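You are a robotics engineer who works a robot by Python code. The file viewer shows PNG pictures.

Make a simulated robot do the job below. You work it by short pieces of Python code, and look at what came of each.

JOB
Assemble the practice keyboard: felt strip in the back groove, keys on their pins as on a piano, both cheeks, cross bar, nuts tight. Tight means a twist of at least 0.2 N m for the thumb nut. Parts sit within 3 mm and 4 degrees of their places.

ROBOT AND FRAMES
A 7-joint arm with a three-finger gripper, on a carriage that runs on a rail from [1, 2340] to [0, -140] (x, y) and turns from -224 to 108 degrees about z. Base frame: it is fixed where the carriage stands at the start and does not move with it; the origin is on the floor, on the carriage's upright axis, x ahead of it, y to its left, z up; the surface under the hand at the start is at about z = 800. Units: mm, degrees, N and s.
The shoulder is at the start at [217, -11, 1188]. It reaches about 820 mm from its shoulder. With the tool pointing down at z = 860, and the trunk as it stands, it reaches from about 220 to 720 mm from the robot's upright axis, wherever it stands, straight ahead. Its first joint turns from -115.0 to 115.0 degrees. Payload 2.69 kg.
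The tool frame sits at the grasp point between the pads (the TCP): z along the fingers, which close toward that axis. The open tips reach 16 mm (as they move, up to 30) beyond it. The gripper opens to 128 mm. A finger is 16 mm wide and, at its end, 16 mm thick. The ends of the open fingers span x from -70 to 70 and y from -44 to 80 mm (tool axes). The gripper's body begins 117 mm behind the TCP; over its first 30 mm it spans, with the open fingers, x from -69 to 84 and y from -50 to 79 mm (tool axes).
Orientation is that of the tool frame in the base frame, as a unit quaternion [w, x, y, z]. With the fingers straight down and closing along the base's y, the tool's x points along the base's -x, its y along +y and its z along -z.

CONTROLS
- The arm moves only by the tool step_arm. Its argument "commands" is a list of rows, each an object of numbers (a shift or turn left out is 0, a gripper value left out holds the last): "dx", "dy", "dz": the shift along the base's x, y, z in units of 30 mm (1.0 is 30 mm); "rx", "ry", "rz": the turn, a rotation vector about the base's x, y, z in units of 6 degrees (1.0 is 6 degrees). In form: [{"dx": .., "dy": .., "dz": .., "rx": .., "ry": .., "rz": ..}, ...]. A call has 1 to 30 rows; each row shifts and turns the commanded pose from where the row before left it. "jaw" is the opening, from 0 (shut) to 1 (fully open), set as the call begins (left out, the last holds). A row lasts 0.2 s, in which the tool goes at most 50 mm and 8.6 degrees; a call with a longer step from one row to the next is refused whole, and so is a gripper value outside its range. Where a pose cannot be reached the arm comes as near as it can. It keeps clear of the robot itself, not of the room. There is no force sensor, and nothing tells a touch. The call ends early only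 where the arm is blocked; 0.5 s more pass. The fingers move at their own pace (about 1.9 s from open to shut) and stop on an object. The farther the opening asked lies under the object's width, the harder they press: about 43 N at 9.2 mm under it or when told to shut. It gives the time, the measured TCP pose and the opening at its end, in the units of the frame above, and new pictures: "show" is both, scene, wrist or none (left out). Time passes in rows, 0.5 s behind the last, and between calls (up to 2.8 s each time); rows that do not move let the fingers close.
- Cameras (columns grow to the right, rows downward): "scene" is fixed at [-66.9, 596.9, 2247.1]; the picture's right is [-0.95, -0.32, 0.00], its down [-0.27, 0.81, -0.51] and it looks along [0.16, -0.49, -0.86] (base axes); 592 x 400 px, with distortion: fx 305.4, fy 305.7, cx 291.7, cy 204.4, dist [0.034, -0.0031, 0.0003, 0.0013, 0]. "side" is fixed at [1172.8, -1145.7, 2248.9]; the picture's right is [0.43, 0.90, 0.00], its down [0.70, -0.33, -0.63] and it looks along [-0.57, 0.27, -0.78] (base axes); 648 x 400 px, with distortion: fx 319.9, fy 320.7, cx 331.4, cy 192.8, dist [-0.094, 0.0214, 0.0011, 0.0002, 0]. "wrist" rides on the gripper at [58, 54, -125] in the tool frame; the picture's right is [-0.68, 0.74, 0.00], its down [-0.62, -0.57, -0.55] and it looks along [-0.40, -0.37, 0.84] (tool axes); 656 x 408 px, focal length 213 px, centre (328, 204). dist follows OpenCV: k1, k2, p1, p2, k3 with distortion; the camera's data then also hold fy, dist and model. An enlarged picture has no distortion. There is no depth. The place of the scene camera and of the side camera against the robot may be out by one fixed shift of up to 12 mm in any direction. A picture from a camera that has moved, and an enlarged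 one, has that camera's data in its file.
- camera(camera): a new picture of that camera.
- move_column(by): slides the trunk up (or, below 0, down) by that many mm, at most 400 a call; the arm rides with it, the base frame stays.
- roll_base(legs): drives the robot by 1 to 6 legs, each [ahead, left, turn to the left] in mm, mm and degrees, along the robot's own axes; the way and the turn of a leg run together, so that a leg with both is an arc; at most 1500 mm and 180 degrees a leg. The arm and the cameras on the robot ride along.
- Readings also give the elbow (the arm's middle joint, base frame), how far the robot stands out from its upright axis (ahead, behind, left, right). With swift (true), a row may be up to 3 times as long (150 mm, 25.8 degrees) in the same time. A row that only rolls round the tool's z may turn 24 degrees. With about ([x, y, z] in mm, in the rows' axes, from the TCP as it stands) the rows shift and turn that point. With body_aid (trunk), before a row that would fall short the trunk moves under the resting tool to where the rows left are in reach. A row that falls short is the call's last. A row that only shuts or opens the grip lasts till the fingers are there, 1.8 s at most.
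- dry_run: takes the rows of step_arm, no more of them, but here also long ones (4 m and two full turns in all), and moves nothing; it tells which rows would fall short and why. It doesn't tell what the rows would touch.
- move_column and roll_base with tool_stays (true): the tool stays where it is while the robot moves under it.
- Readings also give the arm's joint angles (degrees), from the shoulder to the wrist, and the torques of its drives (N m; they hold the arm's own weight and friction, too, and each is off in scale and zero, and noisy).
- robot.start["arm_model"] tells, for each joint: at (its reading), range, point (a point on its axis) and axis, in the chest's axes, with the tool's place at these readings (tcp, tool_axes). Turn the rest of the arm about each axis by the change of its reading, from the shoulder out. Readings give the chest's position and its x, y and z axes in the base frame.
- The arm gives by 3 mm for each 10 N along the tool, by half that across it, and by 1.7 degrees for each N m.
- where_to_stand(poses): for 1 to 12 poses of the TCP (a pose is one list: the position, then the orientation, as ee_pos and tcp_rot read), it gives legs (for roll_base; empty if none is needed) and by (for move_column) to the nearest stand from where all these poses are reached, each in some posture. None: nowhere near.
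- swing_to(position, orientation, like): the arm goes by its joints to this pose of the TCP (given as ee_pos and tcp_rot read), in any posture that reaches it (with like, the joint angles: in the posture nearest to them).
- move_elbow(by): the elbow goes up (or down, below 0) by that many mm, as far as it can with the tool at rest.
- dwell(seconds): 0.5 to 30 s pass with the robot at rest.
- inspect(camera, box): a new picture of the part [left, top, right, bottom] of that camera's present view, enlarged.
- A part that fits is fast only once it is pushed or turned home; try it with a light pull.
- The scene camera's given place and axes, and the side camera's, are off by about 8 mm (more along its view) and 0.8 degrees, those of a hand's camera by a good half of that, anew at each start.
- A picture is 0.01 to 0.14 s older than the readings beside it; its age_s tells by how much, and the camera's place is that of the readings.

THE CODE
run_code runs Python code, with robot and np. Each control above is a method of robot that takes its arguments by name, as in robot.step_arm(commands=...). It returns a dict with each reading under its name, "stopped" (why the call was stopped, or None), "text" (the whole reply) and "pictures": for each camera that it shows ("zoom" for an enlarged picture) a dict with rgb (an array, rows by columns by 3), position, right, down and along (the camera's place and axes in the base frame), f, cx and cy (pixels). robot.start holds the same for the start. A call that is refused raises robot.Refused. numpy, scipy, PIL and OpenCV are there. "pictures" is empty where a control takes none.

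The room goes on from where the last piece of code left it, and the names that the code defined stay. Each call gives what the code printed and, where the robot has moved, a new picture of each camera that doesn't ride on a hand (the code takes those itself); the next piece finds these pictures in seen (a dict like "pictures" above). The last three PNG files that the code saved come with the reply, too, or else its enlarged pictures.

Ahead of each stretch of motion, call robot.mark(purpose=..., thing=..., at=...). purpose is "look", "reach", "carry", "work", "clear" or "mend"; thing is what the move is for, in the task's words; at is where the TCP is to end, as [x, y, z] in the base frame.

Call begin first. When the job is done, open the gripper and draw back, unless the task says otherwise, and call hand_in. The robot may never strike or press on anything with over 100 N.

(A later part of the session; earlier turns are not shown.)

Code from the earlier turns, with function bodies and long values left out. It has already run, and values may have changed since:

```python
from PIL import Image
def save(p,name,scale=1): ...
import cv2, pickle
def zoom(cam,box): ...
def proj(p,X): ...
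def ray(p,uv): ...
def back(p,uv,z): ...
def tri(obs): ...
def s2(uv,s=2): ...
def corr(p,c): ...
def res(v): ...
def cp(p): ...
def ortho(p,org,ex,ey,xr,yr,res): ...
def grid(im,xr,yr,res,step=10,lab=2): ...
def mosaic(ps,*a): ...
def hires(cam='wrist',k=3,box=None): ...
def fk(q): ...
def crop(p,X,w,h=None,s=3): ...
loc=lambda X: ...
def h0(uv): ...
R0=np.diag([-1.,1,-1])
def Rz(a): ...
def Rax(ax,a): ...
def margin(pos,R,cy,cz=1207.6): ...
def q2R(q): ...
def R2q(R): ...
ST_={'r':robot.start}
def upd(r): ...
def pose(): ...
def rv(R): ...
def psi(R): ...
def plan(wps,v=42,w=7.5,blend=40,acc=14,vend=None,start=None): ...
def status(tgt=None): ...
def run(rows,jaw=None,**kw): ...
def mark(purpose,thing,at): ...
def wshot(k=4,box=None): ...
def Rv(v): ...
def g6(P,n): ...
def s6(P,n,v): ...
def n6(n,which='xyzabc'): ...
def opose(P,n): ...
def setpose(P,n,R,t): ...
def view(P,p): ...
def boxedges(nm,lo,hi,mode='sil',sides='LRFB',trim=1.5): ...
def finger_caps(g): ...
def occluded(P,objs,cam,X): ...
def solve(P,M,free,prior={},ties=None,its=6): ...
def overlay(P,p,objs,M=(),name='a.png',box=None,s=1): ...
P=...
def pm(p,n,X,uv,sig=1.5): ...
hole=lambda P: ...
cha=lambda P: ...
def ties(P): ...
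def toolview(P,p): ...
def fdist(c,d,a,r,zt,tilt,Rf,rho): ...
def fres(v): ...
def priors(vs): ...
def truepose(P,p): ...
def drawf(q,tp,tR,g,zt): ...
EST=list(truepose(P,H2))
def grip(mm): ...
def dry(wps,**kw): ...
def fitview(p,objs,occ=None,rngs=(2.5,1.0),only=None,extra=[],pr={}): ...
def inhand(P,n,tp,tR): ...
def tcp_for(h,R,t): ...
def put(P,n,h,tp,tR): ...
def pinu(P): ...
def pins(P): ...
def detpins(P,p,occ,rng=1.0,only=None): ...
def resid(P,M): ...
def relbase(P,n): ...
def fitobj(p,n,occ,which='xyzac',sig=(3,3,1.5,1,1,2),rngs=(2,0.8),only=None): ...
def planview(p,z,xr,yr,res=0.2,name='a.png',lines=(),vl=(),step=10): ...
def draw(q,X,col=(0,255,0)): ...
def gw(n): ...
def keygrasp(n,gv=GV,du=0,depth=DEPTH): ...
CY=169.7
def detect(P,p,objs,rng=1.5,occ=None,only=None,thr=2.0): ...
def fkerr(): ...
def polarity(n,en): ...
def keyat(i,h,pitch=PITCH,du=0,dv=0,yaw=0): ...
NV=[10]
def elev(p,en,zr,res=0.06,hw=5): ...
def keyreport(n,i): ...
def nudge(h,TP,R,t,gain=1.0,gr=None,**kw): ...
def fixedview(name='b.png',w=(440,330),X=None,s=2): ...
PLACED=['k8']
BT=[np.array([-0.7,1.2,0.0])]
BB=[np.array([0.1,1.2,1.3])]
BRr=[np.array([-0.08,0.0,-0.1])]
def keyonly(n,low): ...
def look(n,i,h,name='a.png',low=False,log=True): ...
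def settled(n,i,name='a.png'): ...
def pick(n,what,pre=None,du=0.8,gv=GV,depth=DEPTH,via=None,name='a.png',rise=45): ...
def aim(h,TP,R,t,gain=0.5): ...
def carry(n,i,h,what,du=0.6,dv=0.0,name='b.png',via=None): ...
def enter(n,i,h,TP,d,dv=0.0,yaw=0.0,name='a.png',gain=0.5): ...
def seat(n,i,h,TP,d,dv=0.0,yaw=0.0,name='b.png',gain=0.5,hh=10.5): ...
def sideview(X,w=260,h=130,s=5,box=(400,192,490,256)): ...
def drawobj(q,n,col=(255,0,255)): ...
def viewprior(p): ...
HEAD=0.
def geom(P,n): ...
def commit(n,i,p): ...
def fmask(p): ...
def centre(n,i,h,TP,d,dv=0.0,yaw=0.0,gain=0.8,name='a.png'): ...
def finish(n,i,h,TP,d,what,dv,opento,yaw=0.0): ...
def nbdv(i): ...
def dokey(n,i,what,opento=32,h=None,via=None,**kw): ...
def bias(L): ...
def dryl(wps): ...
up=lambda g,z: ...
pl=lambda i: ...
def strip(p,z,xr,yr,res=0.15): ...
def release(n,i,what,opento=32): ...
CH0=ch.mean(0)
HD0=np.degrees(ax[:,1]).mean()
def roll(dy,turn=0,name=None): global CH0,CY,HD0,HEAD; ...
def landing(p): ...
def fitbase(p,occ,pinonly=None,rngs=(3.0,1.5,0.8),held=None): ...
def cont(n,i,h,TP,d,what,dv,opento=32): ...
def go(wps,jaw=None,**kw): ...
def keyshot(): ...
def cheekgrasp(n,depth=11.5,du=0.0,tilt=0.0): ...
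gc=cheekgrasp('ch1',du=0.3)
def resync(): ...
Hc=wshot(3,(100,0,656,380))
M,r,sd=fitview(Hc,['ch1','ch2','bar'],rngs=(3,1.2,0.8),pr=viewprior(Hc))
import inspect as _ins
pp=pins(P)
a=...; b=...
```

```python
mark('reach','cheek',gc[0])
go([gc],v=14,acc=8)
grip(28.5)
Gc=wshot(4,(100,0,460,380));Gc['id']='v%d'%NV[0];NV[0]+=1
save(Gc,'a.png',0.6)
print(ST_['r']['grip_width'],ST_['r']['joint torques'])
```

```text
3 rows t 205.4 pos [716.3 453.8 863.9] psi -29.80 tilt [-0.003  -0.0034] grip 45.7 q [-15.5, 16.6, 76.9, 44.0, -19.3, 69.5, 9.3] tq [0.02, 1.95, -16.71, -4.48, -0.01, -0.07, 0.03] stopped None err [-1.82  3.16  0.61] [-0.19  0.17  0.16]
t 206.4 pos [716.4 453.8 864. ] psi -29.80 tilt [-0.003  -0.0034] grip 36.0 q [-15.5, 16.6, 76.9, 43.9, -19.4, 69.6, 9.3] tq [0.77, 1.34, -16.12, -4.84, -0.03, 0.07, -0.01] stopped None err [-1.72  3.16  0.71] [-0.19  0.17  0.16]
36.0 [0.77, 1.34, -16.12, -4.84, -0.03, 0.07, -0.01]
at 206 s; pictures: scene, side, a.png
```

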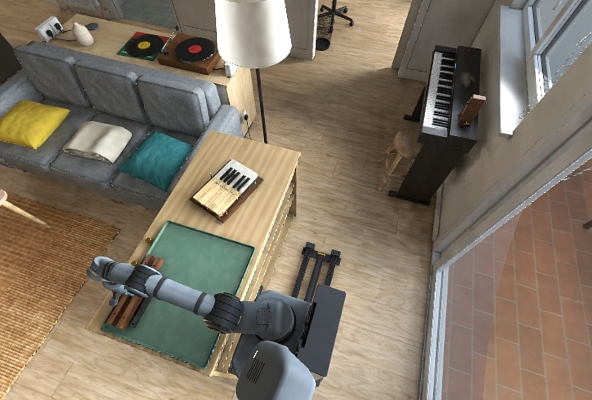

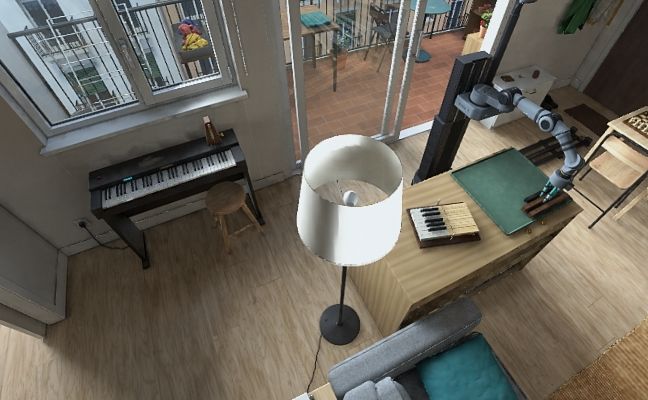

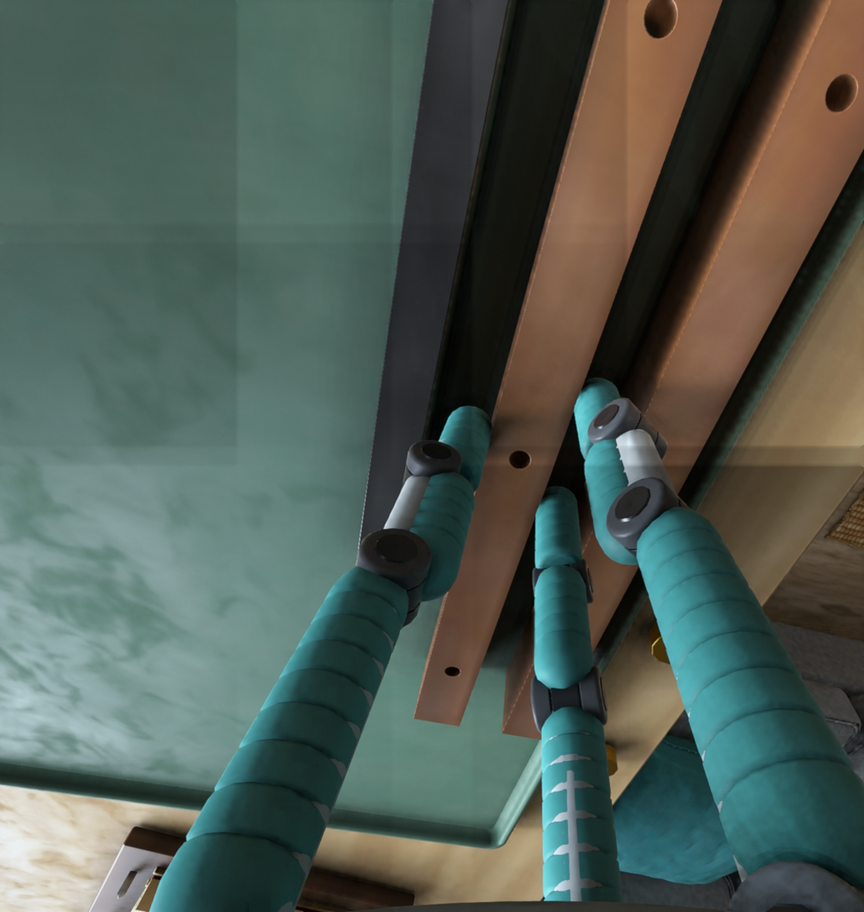

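```python
from scipy.ndimage import map_coordinates, gaussian_filter
def circ(p,org,ex,ey,r0,rng=1.6,res=0.06,its=3,sign=1,arc=None,ret=False,ch=None):
    """centre and radius of a circular edge in the plane (org,ex,ey); sign=+1: brighter outside"""
    W=r0+rng+3.5
    im,m=ortho(view(P,p),org,ex,ey,(-W,W),(-W,W),res)
    g=gaussian_filter((im.astype(float).sum(2)/3 if ch is None else im.astype(float)@np.array(ch)),2.0)
    c=np.zeros(2);r=r0;th=np.radians(np.arange(0,360,6) if arc is None else np.array(arc))
    for it in range(its):
        rr=np.arange(r-rng,r+rng,res/2)
        X=c[0]+np.outer(np.cos(th),rr);Y=c[1]+np.outer(np.sin(th),rr)
        v=map_coordinates(g,[(W-Y)/res,(X+W)/res],order=1,mode='nearest');d=np.gradient(v,axis=1)
        d=sign*d if sign else abs(d)
        j=d.argmax(1);w=d.max(1);re=rr[j];w=np.minimum(w/np.median(w),1.0).clip(0)
        A=np.c_[np.cos(th),np.sin(th),np.ones(len(th))];ww=w.copy()
        for k in range(8):
            s=np.linalg.lstsq(A*ww[:,None],re*ww,rcond=None)[0];e=re-A@s;ww=w/np.sqrt(1+(e/0.12)**2)
        pts=c+np.c_[np.cos(th),np.sin(th)]*re[:,None]
        c=c+s[:2];r=s[2];rng=max(rng*0.6,0.6)
    out=im.copy()
    for x,y in pts: cv2.circle(out,(int((x+W)/res),int((W-y)/res)),1,(0,255,0),-1)
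    cv2.drawMarker(out,(int((c[0]+W)/res),int((W-c[1])/res)),(255,0,255),0,8)
    return c,r,np.median(abs(e)),out
def holeloc(n):
    return [np.array([0,y,P['chh']]) for y in(-P['dv'],0,P['dv'])] if n.startswith('ch') else [np.array([x,0,P['bah'] if 'bah' in P else P['ah']]) for x in(-P['su'],P['su'])]
def holes(p,n,which=None,r0=3.75,rng=1.8,sig=0.35,name='c.png'):
    R,t=opose(P,n);q=view(P,p);M=[];ims=[];h,w=p['rgb'].shape[:2]
    for i,X in enumerate(holeloc(n)):
        if which is not None and i not in which: continue
        Xw=R@X+t;uv=proj(q,Xw)[0]
        if not(5<uv[0]<w-5 and 5<uv[1]<h-5):continue
        c,r,e,im=circ(p,Xw,R[:,0],R[:,1],r0,rng);ims.append(im)
        print('  hole',i,c.round(2),'r %.2f e %.2f'%(r,e))
        if e<0.2 and abs(r-r0)<0.6: M.append(pm(p,n,X,proj(q,Xw+R[:,:2]@c)[0],sig))
    if ims and name: Image.fromarray(np.hstack(ims)).save(name)
    return M
print(P['ah'],P['al'],P['aw'])
for k in n6(Gc['id']): P.setdefault(k,0.0)
occ=['ch1','ch2','bar']
M=fitview(Gc,['ch2','bar'],occ=occ,pr=viewprior(Gc))
TPg=landing(Gc)
M=fitobj(Gc,'ch1',occ,which='xyzabc',sig=(3,3,1,0.5,1.5,1))
H=holes(Gc,'ch1')
overlay(P,Gc,['ch1','ch2','bar'],M,name='a.png')
```

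```text
21.92311012137019 119.47596218742113 8.795653455148068
fit 5 med 0.21 out 0.00 [ 0.26  0.01 -0.29 -0.12  0.02  0.01]
true-cmd [-1.05  2.43  1.37] [-0.17  0.07 -0.01] | fk-cmd [-0.9   0.99  1.51] [-0.2   0.04 -0.01]
ch1 fit 3 med 0.04 max 0.1 moved [-1.05 -0.15  0.07  0.    0.1   0.12] sd [0.12 1.76 0.86 0.35 0.31 0.07]
  hole 0 [-0.11 -0.05] r 3.48 e 0.04
  hole 1 [-0.12 -0.73] r 3.58 e 0.02
  hole 2 [-0.14 -1.18] r 3.63 e 0.03
at 206 s; pictures: c.png, a.png
```

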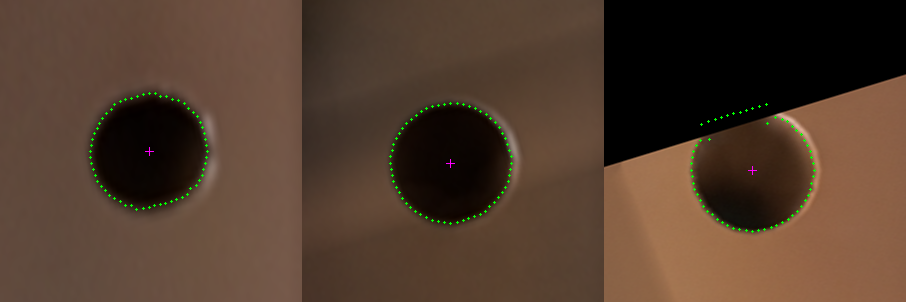

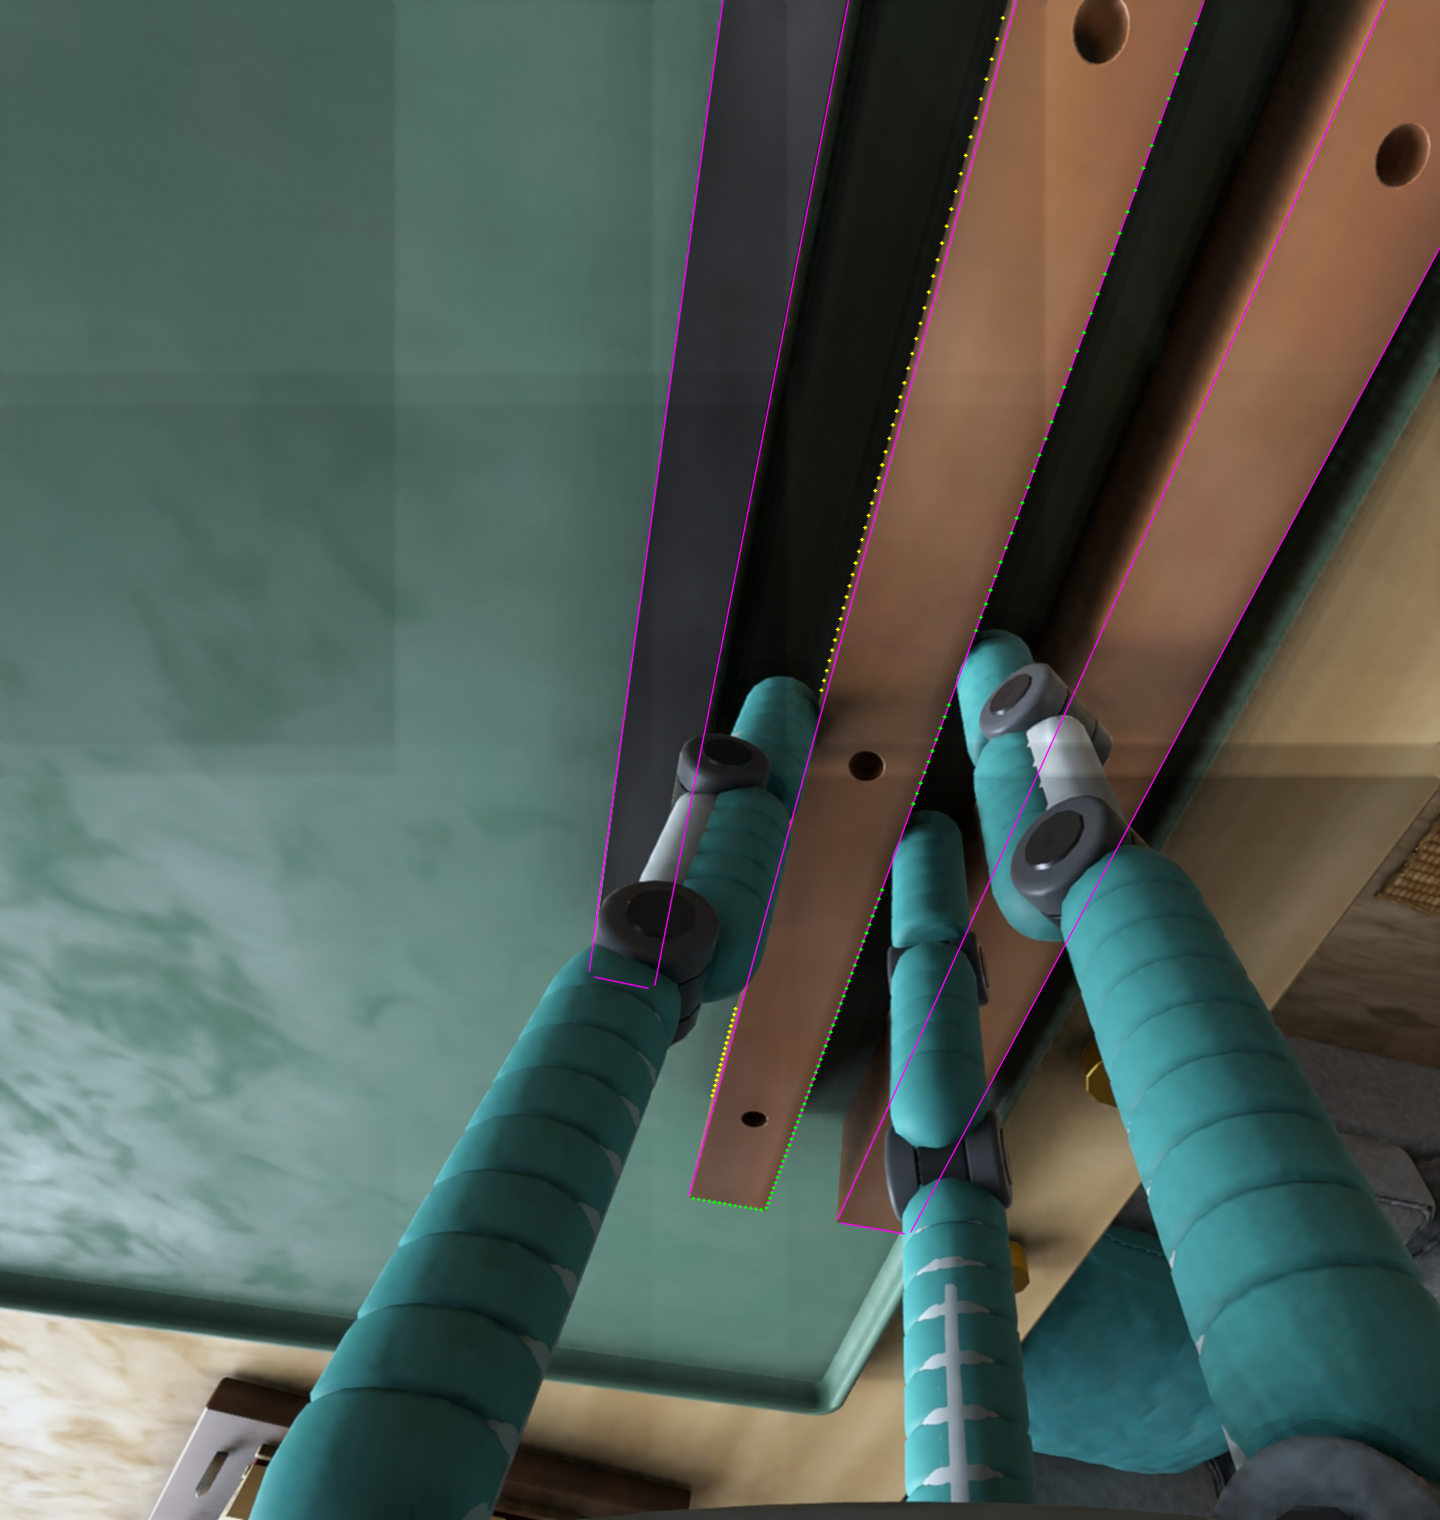

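```python
def fitfull(p,n,occ,sig=(3,3,1.5,1,1.5,2),which=None,r0=3.6,free=[],name='c.png',only=None):
    v=g6(P,n);pr={k:(m,s) for k,m,s in zip(n6(n),v,sig)}
    for rng in (2.0,0.8):
        M=detect(P,p,[n],rng,occ=occ,only=only)
        if rng>1: solve(P,M,n6(n),pr)
        H=holes(p,n,which,r0,name=name)
        r,sd=solve(P,M+H,n6(n)+free,pr)
    print(n,'fit',[m['e'] for m in M],len(H),'med %.2f max %.1f'%(np.median(abs(r)),abs(r).max()),'moved',(g6(P,n)-v).round(2),'sd',np.round(list(sd.values()),2))
    return M
M=fitfull(Gc,'ch1',occ)
hC=inhand(P,'ch1',*TPg);print(hC[1].round(2),rv(hC[0]@(R0.T@Rz(30)).T).round(2))
Rb,tb=opose(P,'base')
def seat(side,h): return Rb,tb+Rb@[side*P['su'],P['sv'],h]
tg=tcp_for(hC,*seat(1,76));print(tg[0].round(1),psi(tg[1]))
for cy in (0,-50,-80,-100,-130): print(cy,round(margin(tg[0],tg[1],cy),1),round(margin(tg[0]-[0,0,67],tg[1],cy),1),round(margin(tg[0]+[0,0,20],tg[1],cy),1))
cy2=-90;dy=cy2-CY
pre=(tg[0]+[0,-dy,18],tg[1]);up1=(EST[0]+[0,0,60],EST[1])
dryl([up1,pre])
```

```text
hole 0 [-0.1  -0.03] r 3.48 e 0.04
  hole 1 [-0.12 -0.71] r 3.58 e 0.02
  hole 2 [-0.13 -1.2 ] r 3.63 e 0.02
  hole 0 [-0.05  0.12] r 3.49 e 0.05
  hole 1 [-0.03 -0.01] r 3.60 e 0.02
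  hole 2 [-0.02 -0.  ] r 3.64 e 0.02
ch1 fit ['cL', 'cR', 'cF'] 3 med 0.24 max 2.1 moved [ 0.05 -1.04 -0.59  0.04 -0.11  0.02] sd [0.11 0.03 0.09 0.05 0.18 0.02]
[ 4.22 -6.42 57.35] [-0.22  0.03 -0.15]
[ 688.8 -219.6  948.2] -47.47917454812443
0 14.6 13.0 13.4
-50 29.3 27.7 28.1
-80 36.4 34.8 35.3
-100 40.4 38.8 39.3
-130 45.3 43.7 44.2
every row is in reach
at 206 s; pictures: scene, side, c.png
```

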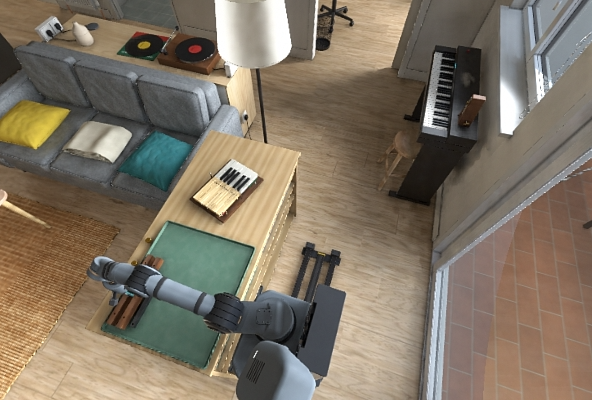

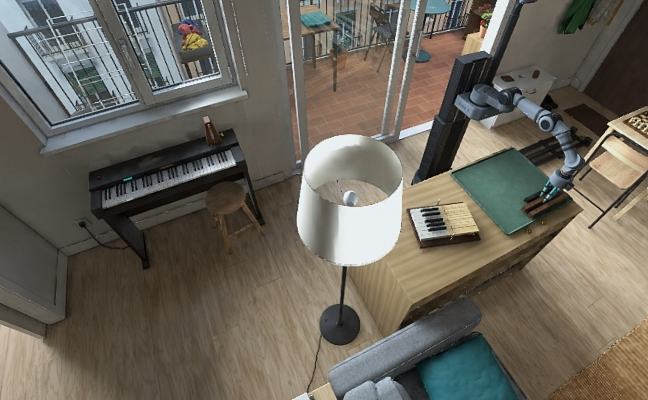

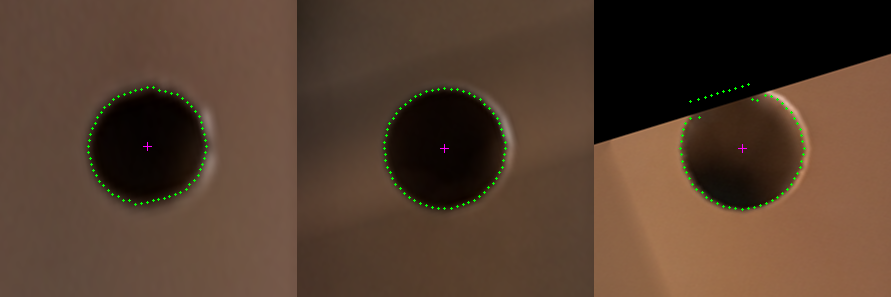

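```python
mark('carry','cheek',tcp_for(hC,*seat(1,9))[0])
go([up1,pre],blend=45)
roll(dy)
resync()
Hr=wshot(4,(20,0,500,380));Hr['id']='v%d'%NV[0];NV[0]+=1
for k in n6(Hr['id']): P.setdefault(k,0.0)
put(P,'ch1',hC,*pose())
print(relbase(P,'ch1').round(2))
overlay(P,Hr,['base','ch1']+PLACED,name='a.png')
```

```text
8 rows t 208.5 pos [688.6 296.4 965.4] psi -47.39 tilt [-0.0055  0.0024] grip 36.0 q [-7.2, 24.2, 61.3, 53.0, -22.0, 77.9, 7.8] tq [0.04, 1.51, -16.42, -5.3, -0.07, -0.04, 0.0] stopped None err [-0.24  0.43 -0.75] [0.31 0.17 0.09]
chest [-0.4, -92.4, 1203.0] -0.61 None t 211.6 pos [ 688.6 -223.3  965.9] psi -47.18 tilt [-0.0034 -0.0029] grip 36.0 q [-7.4, 24.2, 61.3, 53.1, -22.0, 77.7, 7.9] tq [0.84, 2.18, -16.79, -4.98, -0.16, -0.08, 0.03] stopped None err [ 0.21  0.97 -0.25] [0.01 0.05 0.39]
[108.6   -2.87  93.75  -0.01   0.05   0.3 ]
at 212 s; pictures: scene, side, a.png
```

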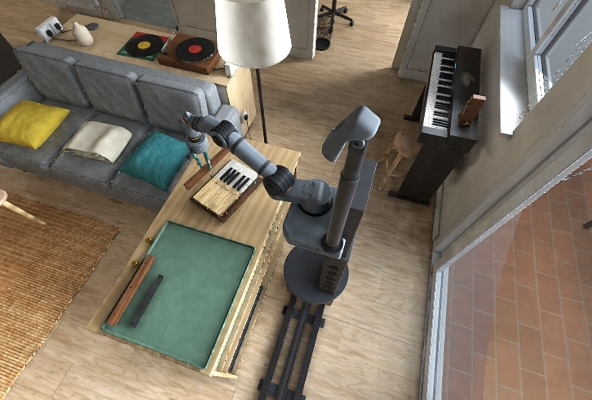

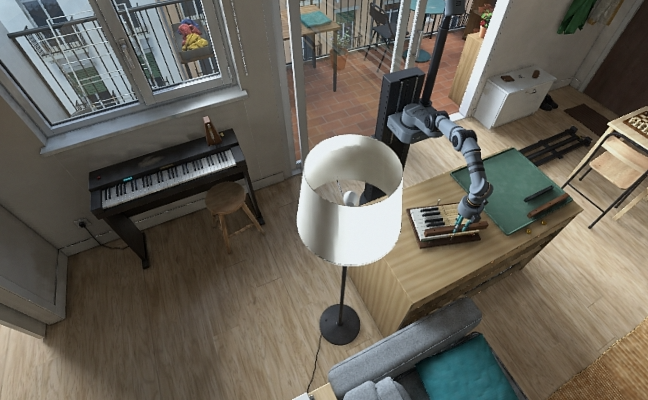

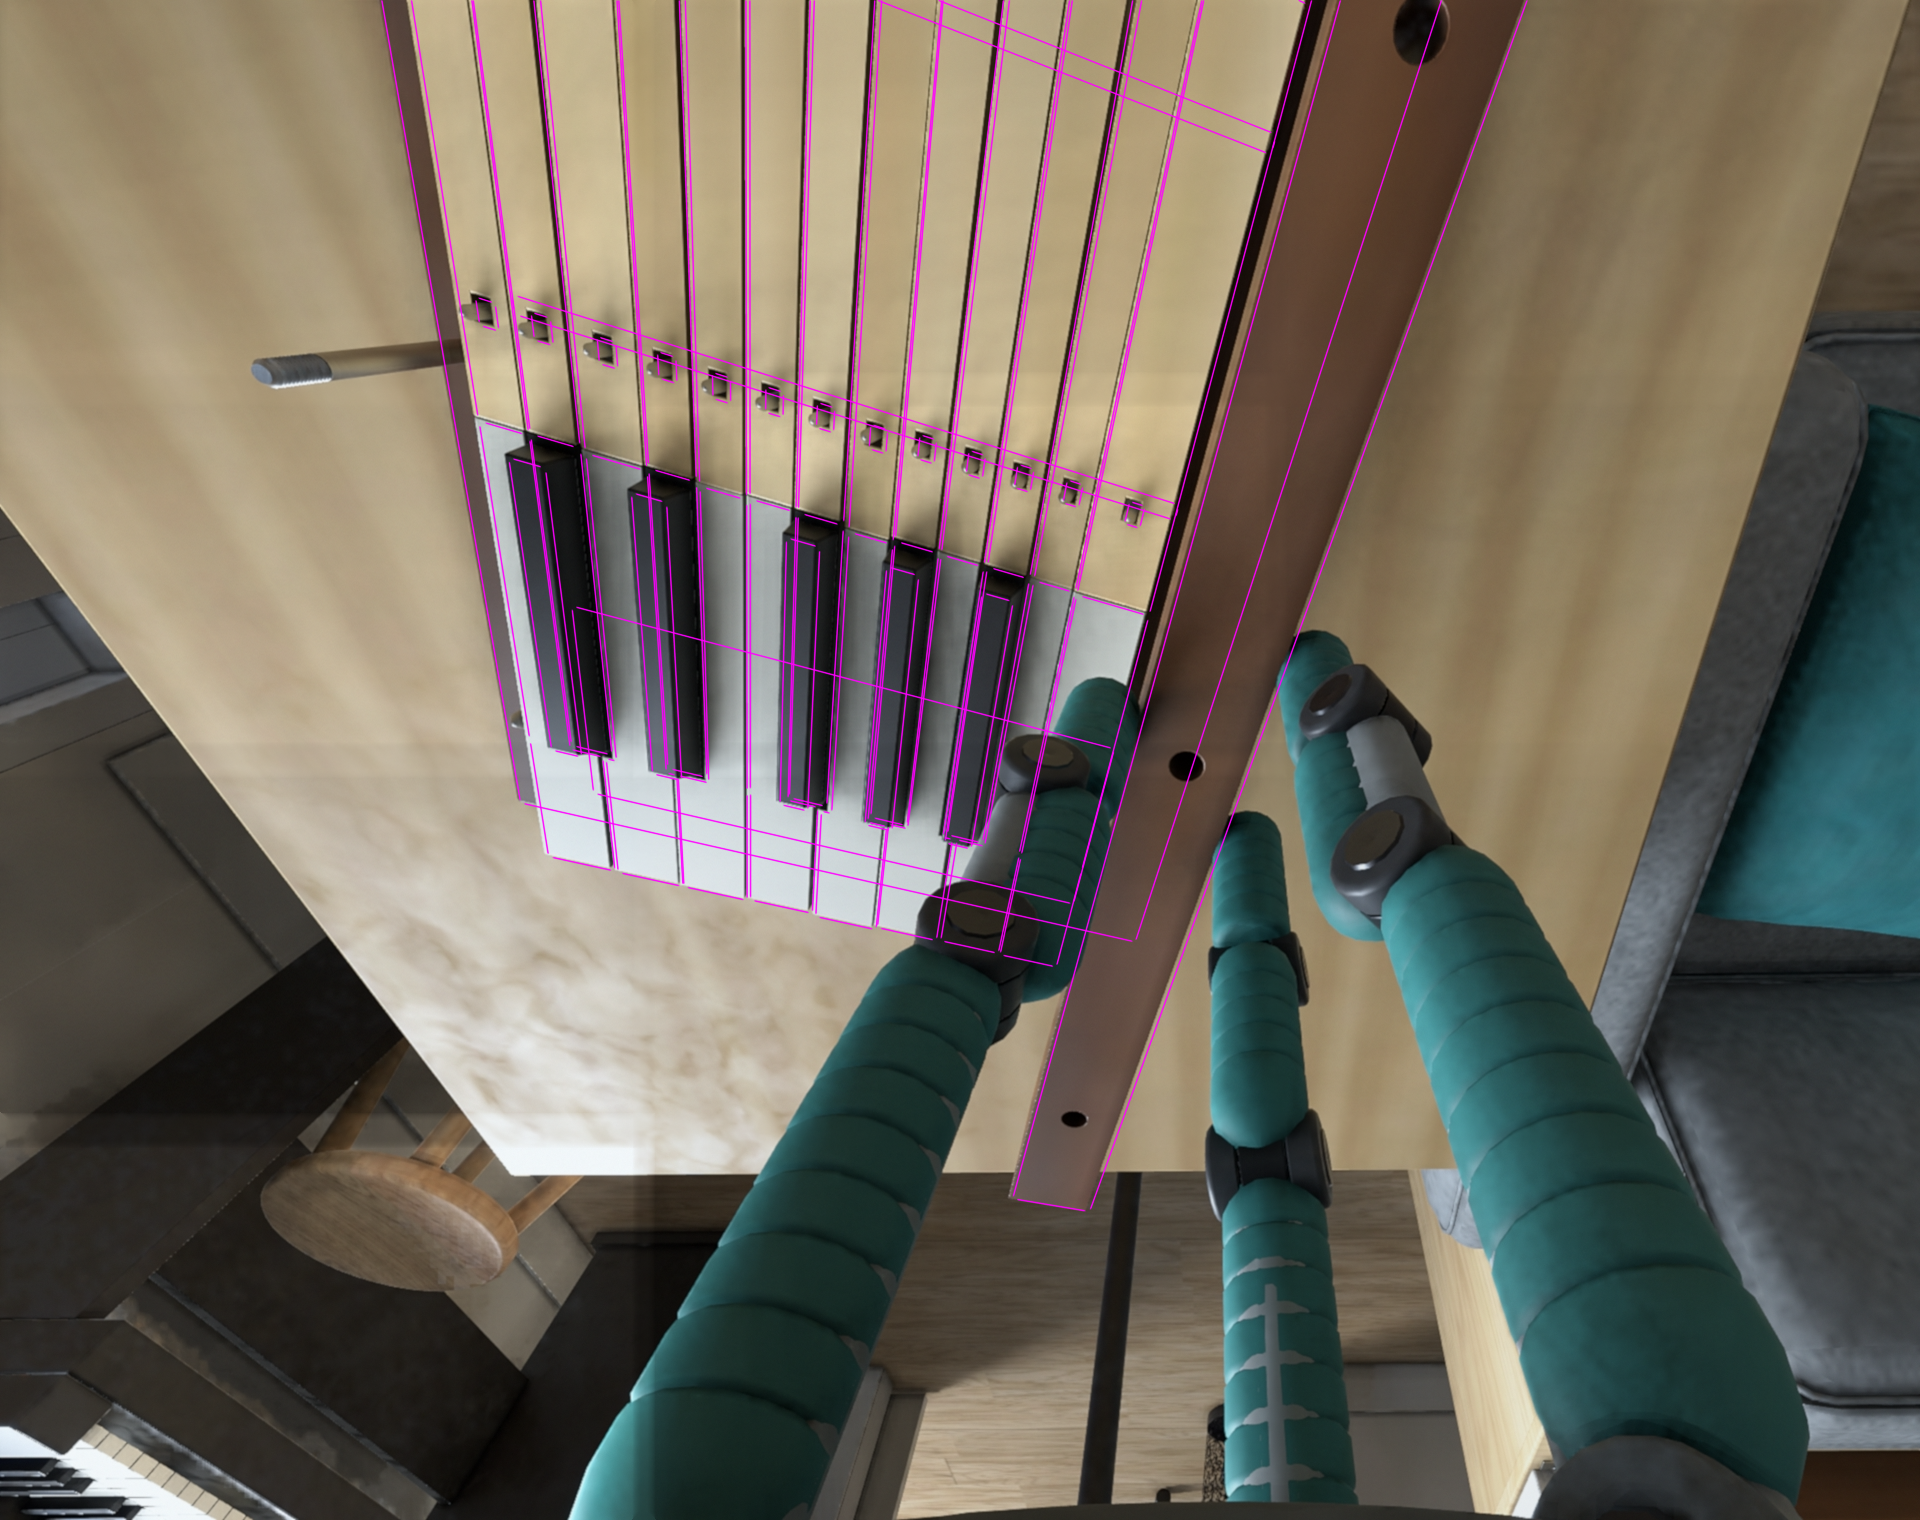

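```python
import copy
KEYP={k:g6(P,k).copy() for k in PLACED}
def restorekeys():
    for k,v in KEYP.items(): s6(P,k,v)
def meas(p,n,h,others=(),**kw):
    for k in n6(p['id']): P.setdefault(k,0.0)
    put(P,n,h,*p['tcp']);occ=['base',n]+list(others)+PLACED
    Mb=fitbase(p,occ);restorekeys()
    TP=landing(p);put(P,n,h,*TP)
    M=fitfull(p,n,occ,**kw)
    h2=inhand(P,n,*TP);print('relbase',relbase(P,n).round(2),'inhand change',(h2[1]-h[1]).round(2),rv(h2[0]@h[0].T).round(2))
    return TP,h2,Mb,M
TP,h2,Mb,M=meas(Hr,'ch1',hC)
print([ (m['n'],m['e']) for m in Mb if m['n']=='base' or 'pin' in str(m['e'])])
overlay(P,Hr,['base','ch1']+PLACED,Mb+M,name='a.png',box=(200,0,1600,1250))
```

```text
basefit 54 med 0.19 out 0.01 [ 1.1  -0.74  0.22  0.01  0.05  0.04] sd [0.15 0.15 0.21] rear ends 0
true-cmd [ 0.11 -0.59  0.32] [ 0.03 -0.01 -0.05] | fk-cmd [-1.11  0.64 -0.1 ] [0.08 0.01 0.01]
  hole 0 [-0.06  0.74] r 3.50 e 0.03
  hole 1 [-0.03  0.97] r 3.58 e 0.01
  hole 2 [-0.02  0.64] r 3.64 e 0.04
  hole 0 [-0.04  0.26] r 3.48 e 0.04
  hole 1 [-0.02 -0.01] r 3.58 e 0.01
  hole 2 [-0.01 -0.  ] r 3.66 e 0.04
ch1 fit ['cL', 'cR', 'cF'] 3 med 0.28 max 1.7 moved [-0.04 -0.1  -0.04 -0.07  0.06 -0.02] sd [0.11 0.05 0.09 0.05 0.19 0.02]
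relbase [108.9   -3.33  94.13   0.04   0.14   0.19] inhand change [-0.04 -0.1   0.04] [0.09 0.02 0.02]
[('base', 'outL'), ('base', 'sL')]
at 212 s; pictures: c.png, a.png
```

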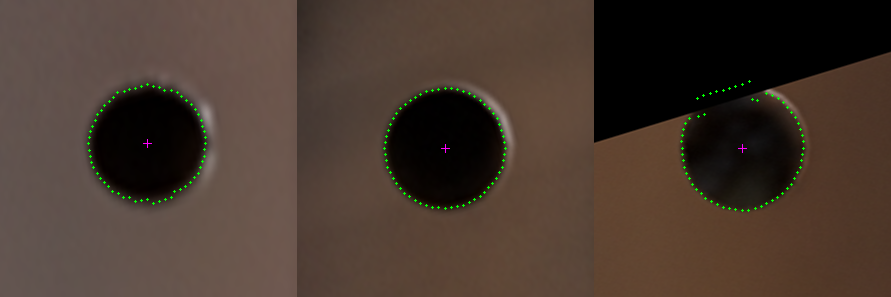

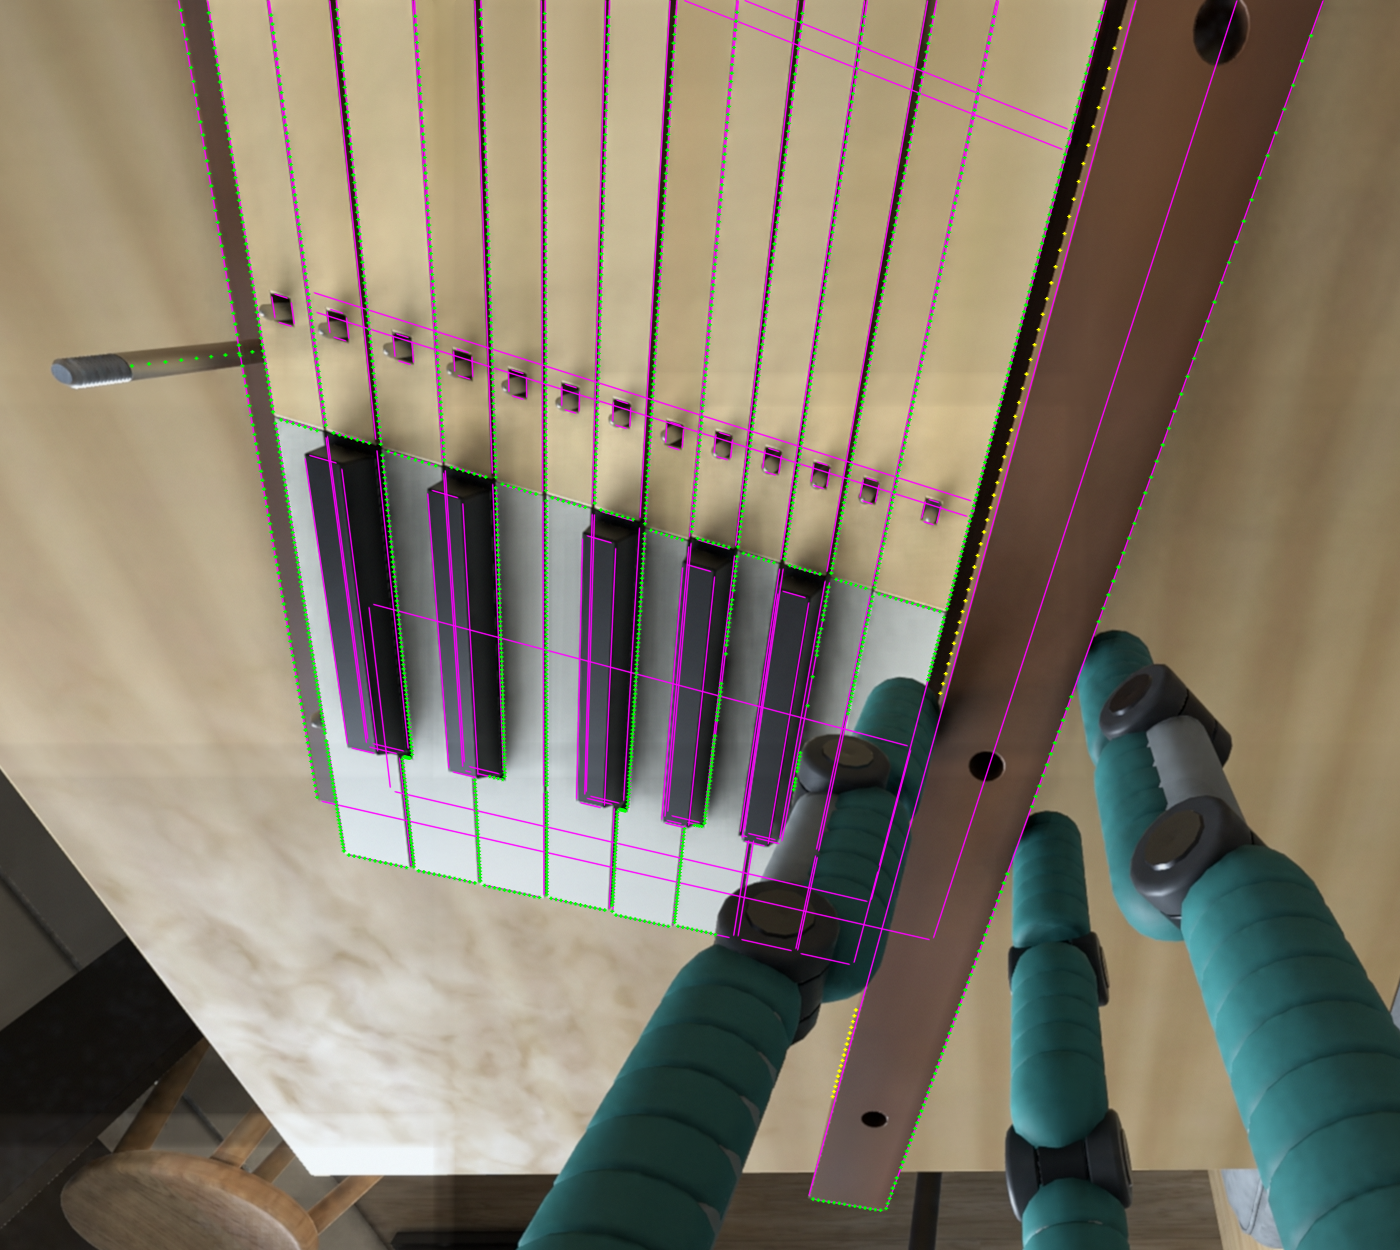

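```python
hC=h2
def shot(box=(20,0,500,380),k=4):
    p=wshot(k,box);p['id']='v%d'%NV[0];NV[0]+=1
    for kk in n6(p['id']): P.setdefault(kk,0.0)
    return p
ERR=[];ERRr=[]
def note_err(TP):
    ERR.append(TP[0]-EST[0]);ERRr.append(rv(TP[1]@EST[1].T))
def cmdfor(h,R,t,w=0.6):
    a,b=tcp_for(h,R,t)
    e=(1-w)*np.mean(ERR[-5:],0)+w*ERR[-1];er=(1-w)*np.mean(ERRr[-5:],0)+w*ERRr[-1]
    return a-e,Rv(-er)@b
note_err(TP)
tg=cmdfor(hC,*seat(1,76))
go([tg],v=12,acc=7,vend=4)
Hr2=shot()
TP,h2,Mb,M=meas(Hr2,'ch1',hC,name=None);note_err(TP)
```

```text
4 rows t 212.7 pos [ 686.6 -220.6  946.8] psi -47.39 tilt [-0.0026 -0.001 ] grip 36.0 q [-8.4, 25.2, 63.0, 54.1, -20.8, 74.4, 9.2] tq [0.12, 1.8, -16.86, -5.03, -0.07, -0.04, 0.04] stopped None err [-2.09 -1.61 -1.08] [0.1  0.07 0.02]
basefit 54 med 0.20 out 0.00 [ 0.92 -0.6  -0.65 -0.01  0.07  0.01] sd [0.15 0.14 0.21] rear ends 0
true-cmd [-0.33 -2.56  0.11] [0.19 0.1  0.  ] | fk-cmd [-1.79 -0.58 -0.62] [0.21 0.15 0.03]
  hole 0 [-0.05  0.66] r 3.49 e 0.04
  hole 1 [-0.02  0.84] r 3.58 e 0.01
  hole 2 [0.01 0.32] r 3.63 e 0.04
  hole 0 [-0.04  0.19] r 3.49 e 0.04
  hole 1 [-0.02 -0.01] r 3.59 e 0.01
  hole 2 [-0.01  0.  ] r 3.66 e 0.04
ch1 fit ['cL', 'cR', 'cF'] 3 med 0.18 max 1.2 moved [ 0.02  0.02 -0.01  0.05 -0.04  0.  ] sd [0.11 0.05 0.09 0.05 0.19 0.02]
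relbase [107.81  -1.14  75.79   0.18   0.11   0.06] inhand change [-0.01  0.03  0.01] [-0.06 -0.01 -0.  ]
at 213 s; pictures: scene, side, 1157_zoom.png, 1158_zoom.png, 1159_zoom.png
```

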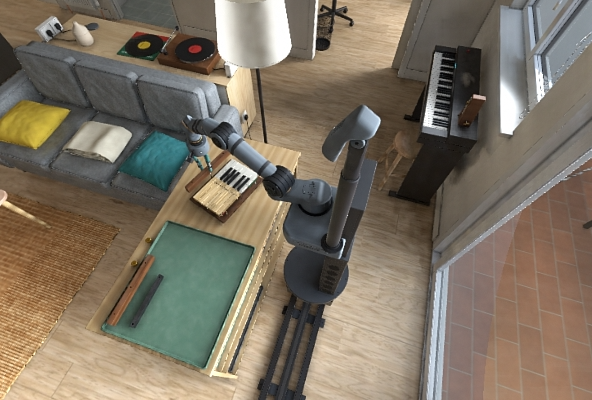

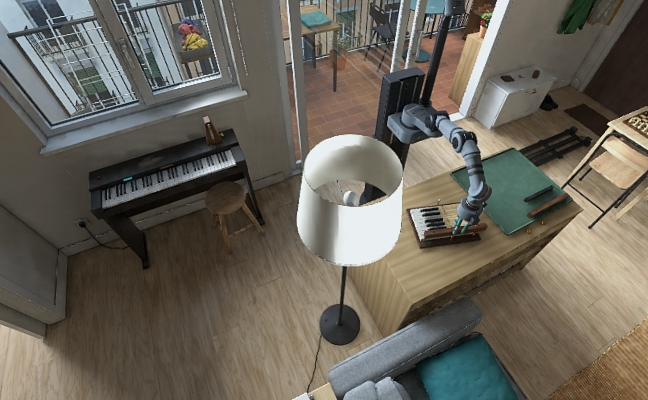

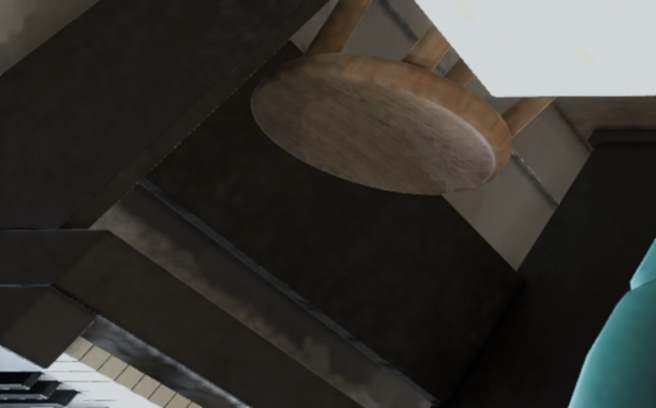

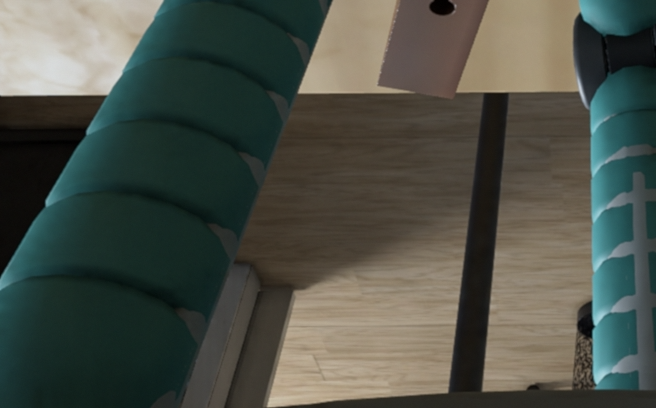

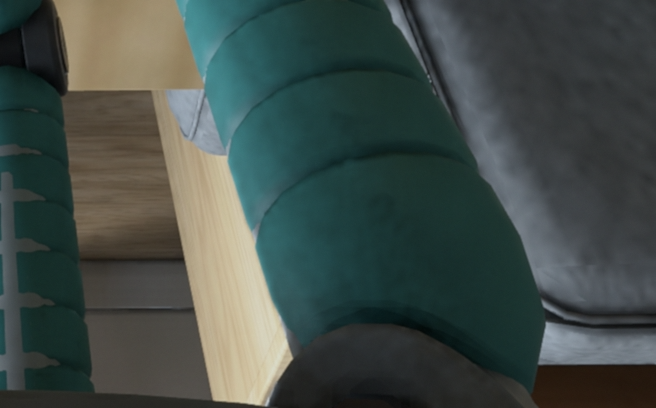

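```python
a=cmdfor(hC,*seat(1,75.6),w=0.5);b=cmdfor(hC,*seat(1,70),w=0.5)
go([a,b],v=3,acc=3,blend=0.8)
Hr3=shot()
TP,h2,Mb,M=meas(Hr3,'ch1',hC,name='c.png');note_err(TP)
```

```text
3 rows t 213.7 pos [ 688.6 -220.   942.4] psi -47.39 tilt [-0.0026 -0.001 ] grip 36.0 q [-8.6, 25.3, 63.6, 54.1, -20.6, 73.6, 9.5] tq [-0.06, 1.88, -16.94, -4.85, 0.03, -0.03, 0.02] stopped None err [-0.42 -2.49  0.36] [0.22 0.15 0.06]
basefit 51 med 0.18 out 0.00 [ 0.91 -0.14 -0.6  -0.06  0.06 -0.07] sd [0.15 0.14 0.21] rear ends 0
true-cmd [ 0.04 -2.46  0.07] [0.28 0.17 0.11] | fk-cmd [-1.59 -1.14  0.03] [0.26 0.21 0.18]
  hole 0 [-0.08  0.45] r 3.50 e 0.03
  hole 1 [-0.05  0.78] r 3.58 e 0.02
  hole 2 [-0.03  0.5 ] r 3.63 e 0.04
  hole 0 [-0.04  0.08] r 3.49 e 0.04
  hole 1 [-0.01  0.  ] r 3.58 e 0.02
  hole 2 [-0.01 -0.01] r 3.65 e 0.02
ch1 fit ['cL', 'cR', 'cF'] 3 med 0.22 max 1.0 moved [ 0.02  0.03 -0.01  0.07 -0.02  0.  ] sd [0.11 0.05 0.09 0.05 0.19 0.02]
relbase [108.01   0.55  69.91   0.16   0.12   0.13] inhand change [0.01 0.03 0.01] [-0.07  0.02 -0.  ]
at 214 s; pictures: scene, side, c.png
```

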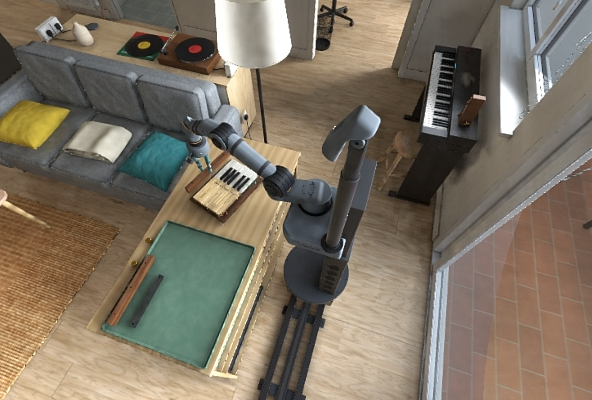

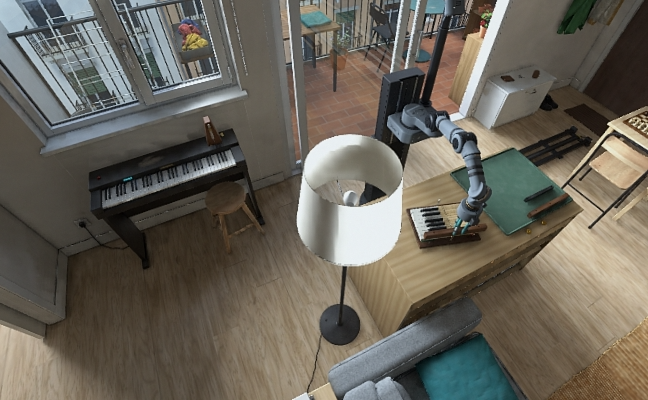

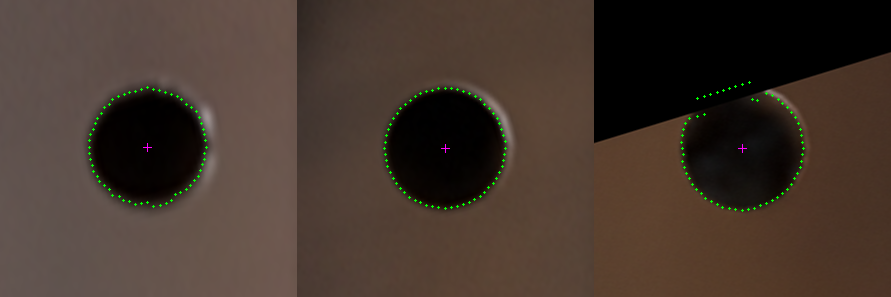

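```python
b=cmdfor(hC,*seat(1,8.6),w=0.4)
go([b],v=12,acc=6,vend=3)
Hr4=shot()
TP,h2,Mb,M=meas(Hr4,'ch1',hC,name='c.png');note_err(TP)
overlay(P,Hr4,['ch1'],Mb+M,name='a.png',box=(200,0,1600,1250),s=0.7)
```

```text
8 rows t 215.7 pos [ 687.5 -219.   880.3] psi -47.39 tilt [ 0.0055 -0.0024] grip 36.0 q [-9.9, 26.8, 70.8, 54.0, -17.6, 64.2, 12.5] tq [0.7, 1.34, -16.99, -5.15, -0.06, -0.06, 0.04] stopped None err [-1.32 -1.53 -0.37] [ 0.2  -0.27  0.13]
basefit 49 med 0.26 out 0.00 [ 0.47  0.09 -1.46  0.03 -0.03  0.07] sd [0.15 0.16 0.19] rear ends 0
true-cmd [-0.03 -1.99 -0.43] [ 0.1  -0.31  0.13] | fk-cmd [-1.04 -0.11 -0.48] [ 0.07 -0.29  0.21]
  hole 0 [-0.05 -0.02] r 3.48 e 0.04
  hole 1 [-0.08 -0.37] r 3.68 e 0.06
  hole 2 [-0.04 -0.3 ] r 3.70 e 0.04
  hole 0 [-0.02  0.1 ] r 3.49 e 0.04
  hole 1 [-0.04 -0.01] r 3.68 e 0.05
  hole 2 [ 0.01 -0.01] r 3.69 e 0.04
ch1 fit ['cL', 'cR', 'cF'] 3 med 0.19 max 0.6 moved [-0.01 -0.01 -0.05  0.05 -0.02 -0.  ] sd [0.1  0.04 0.09 0.05 0.18 0.02]
relbase [108.16   0.84   7.93   0.07  -0.46   0.06] inhand change [-0.   -0.01  0.05] [-0.05  0.01  0.  ]
at 216 s; pictures: scene, side, c.png, a.png
```

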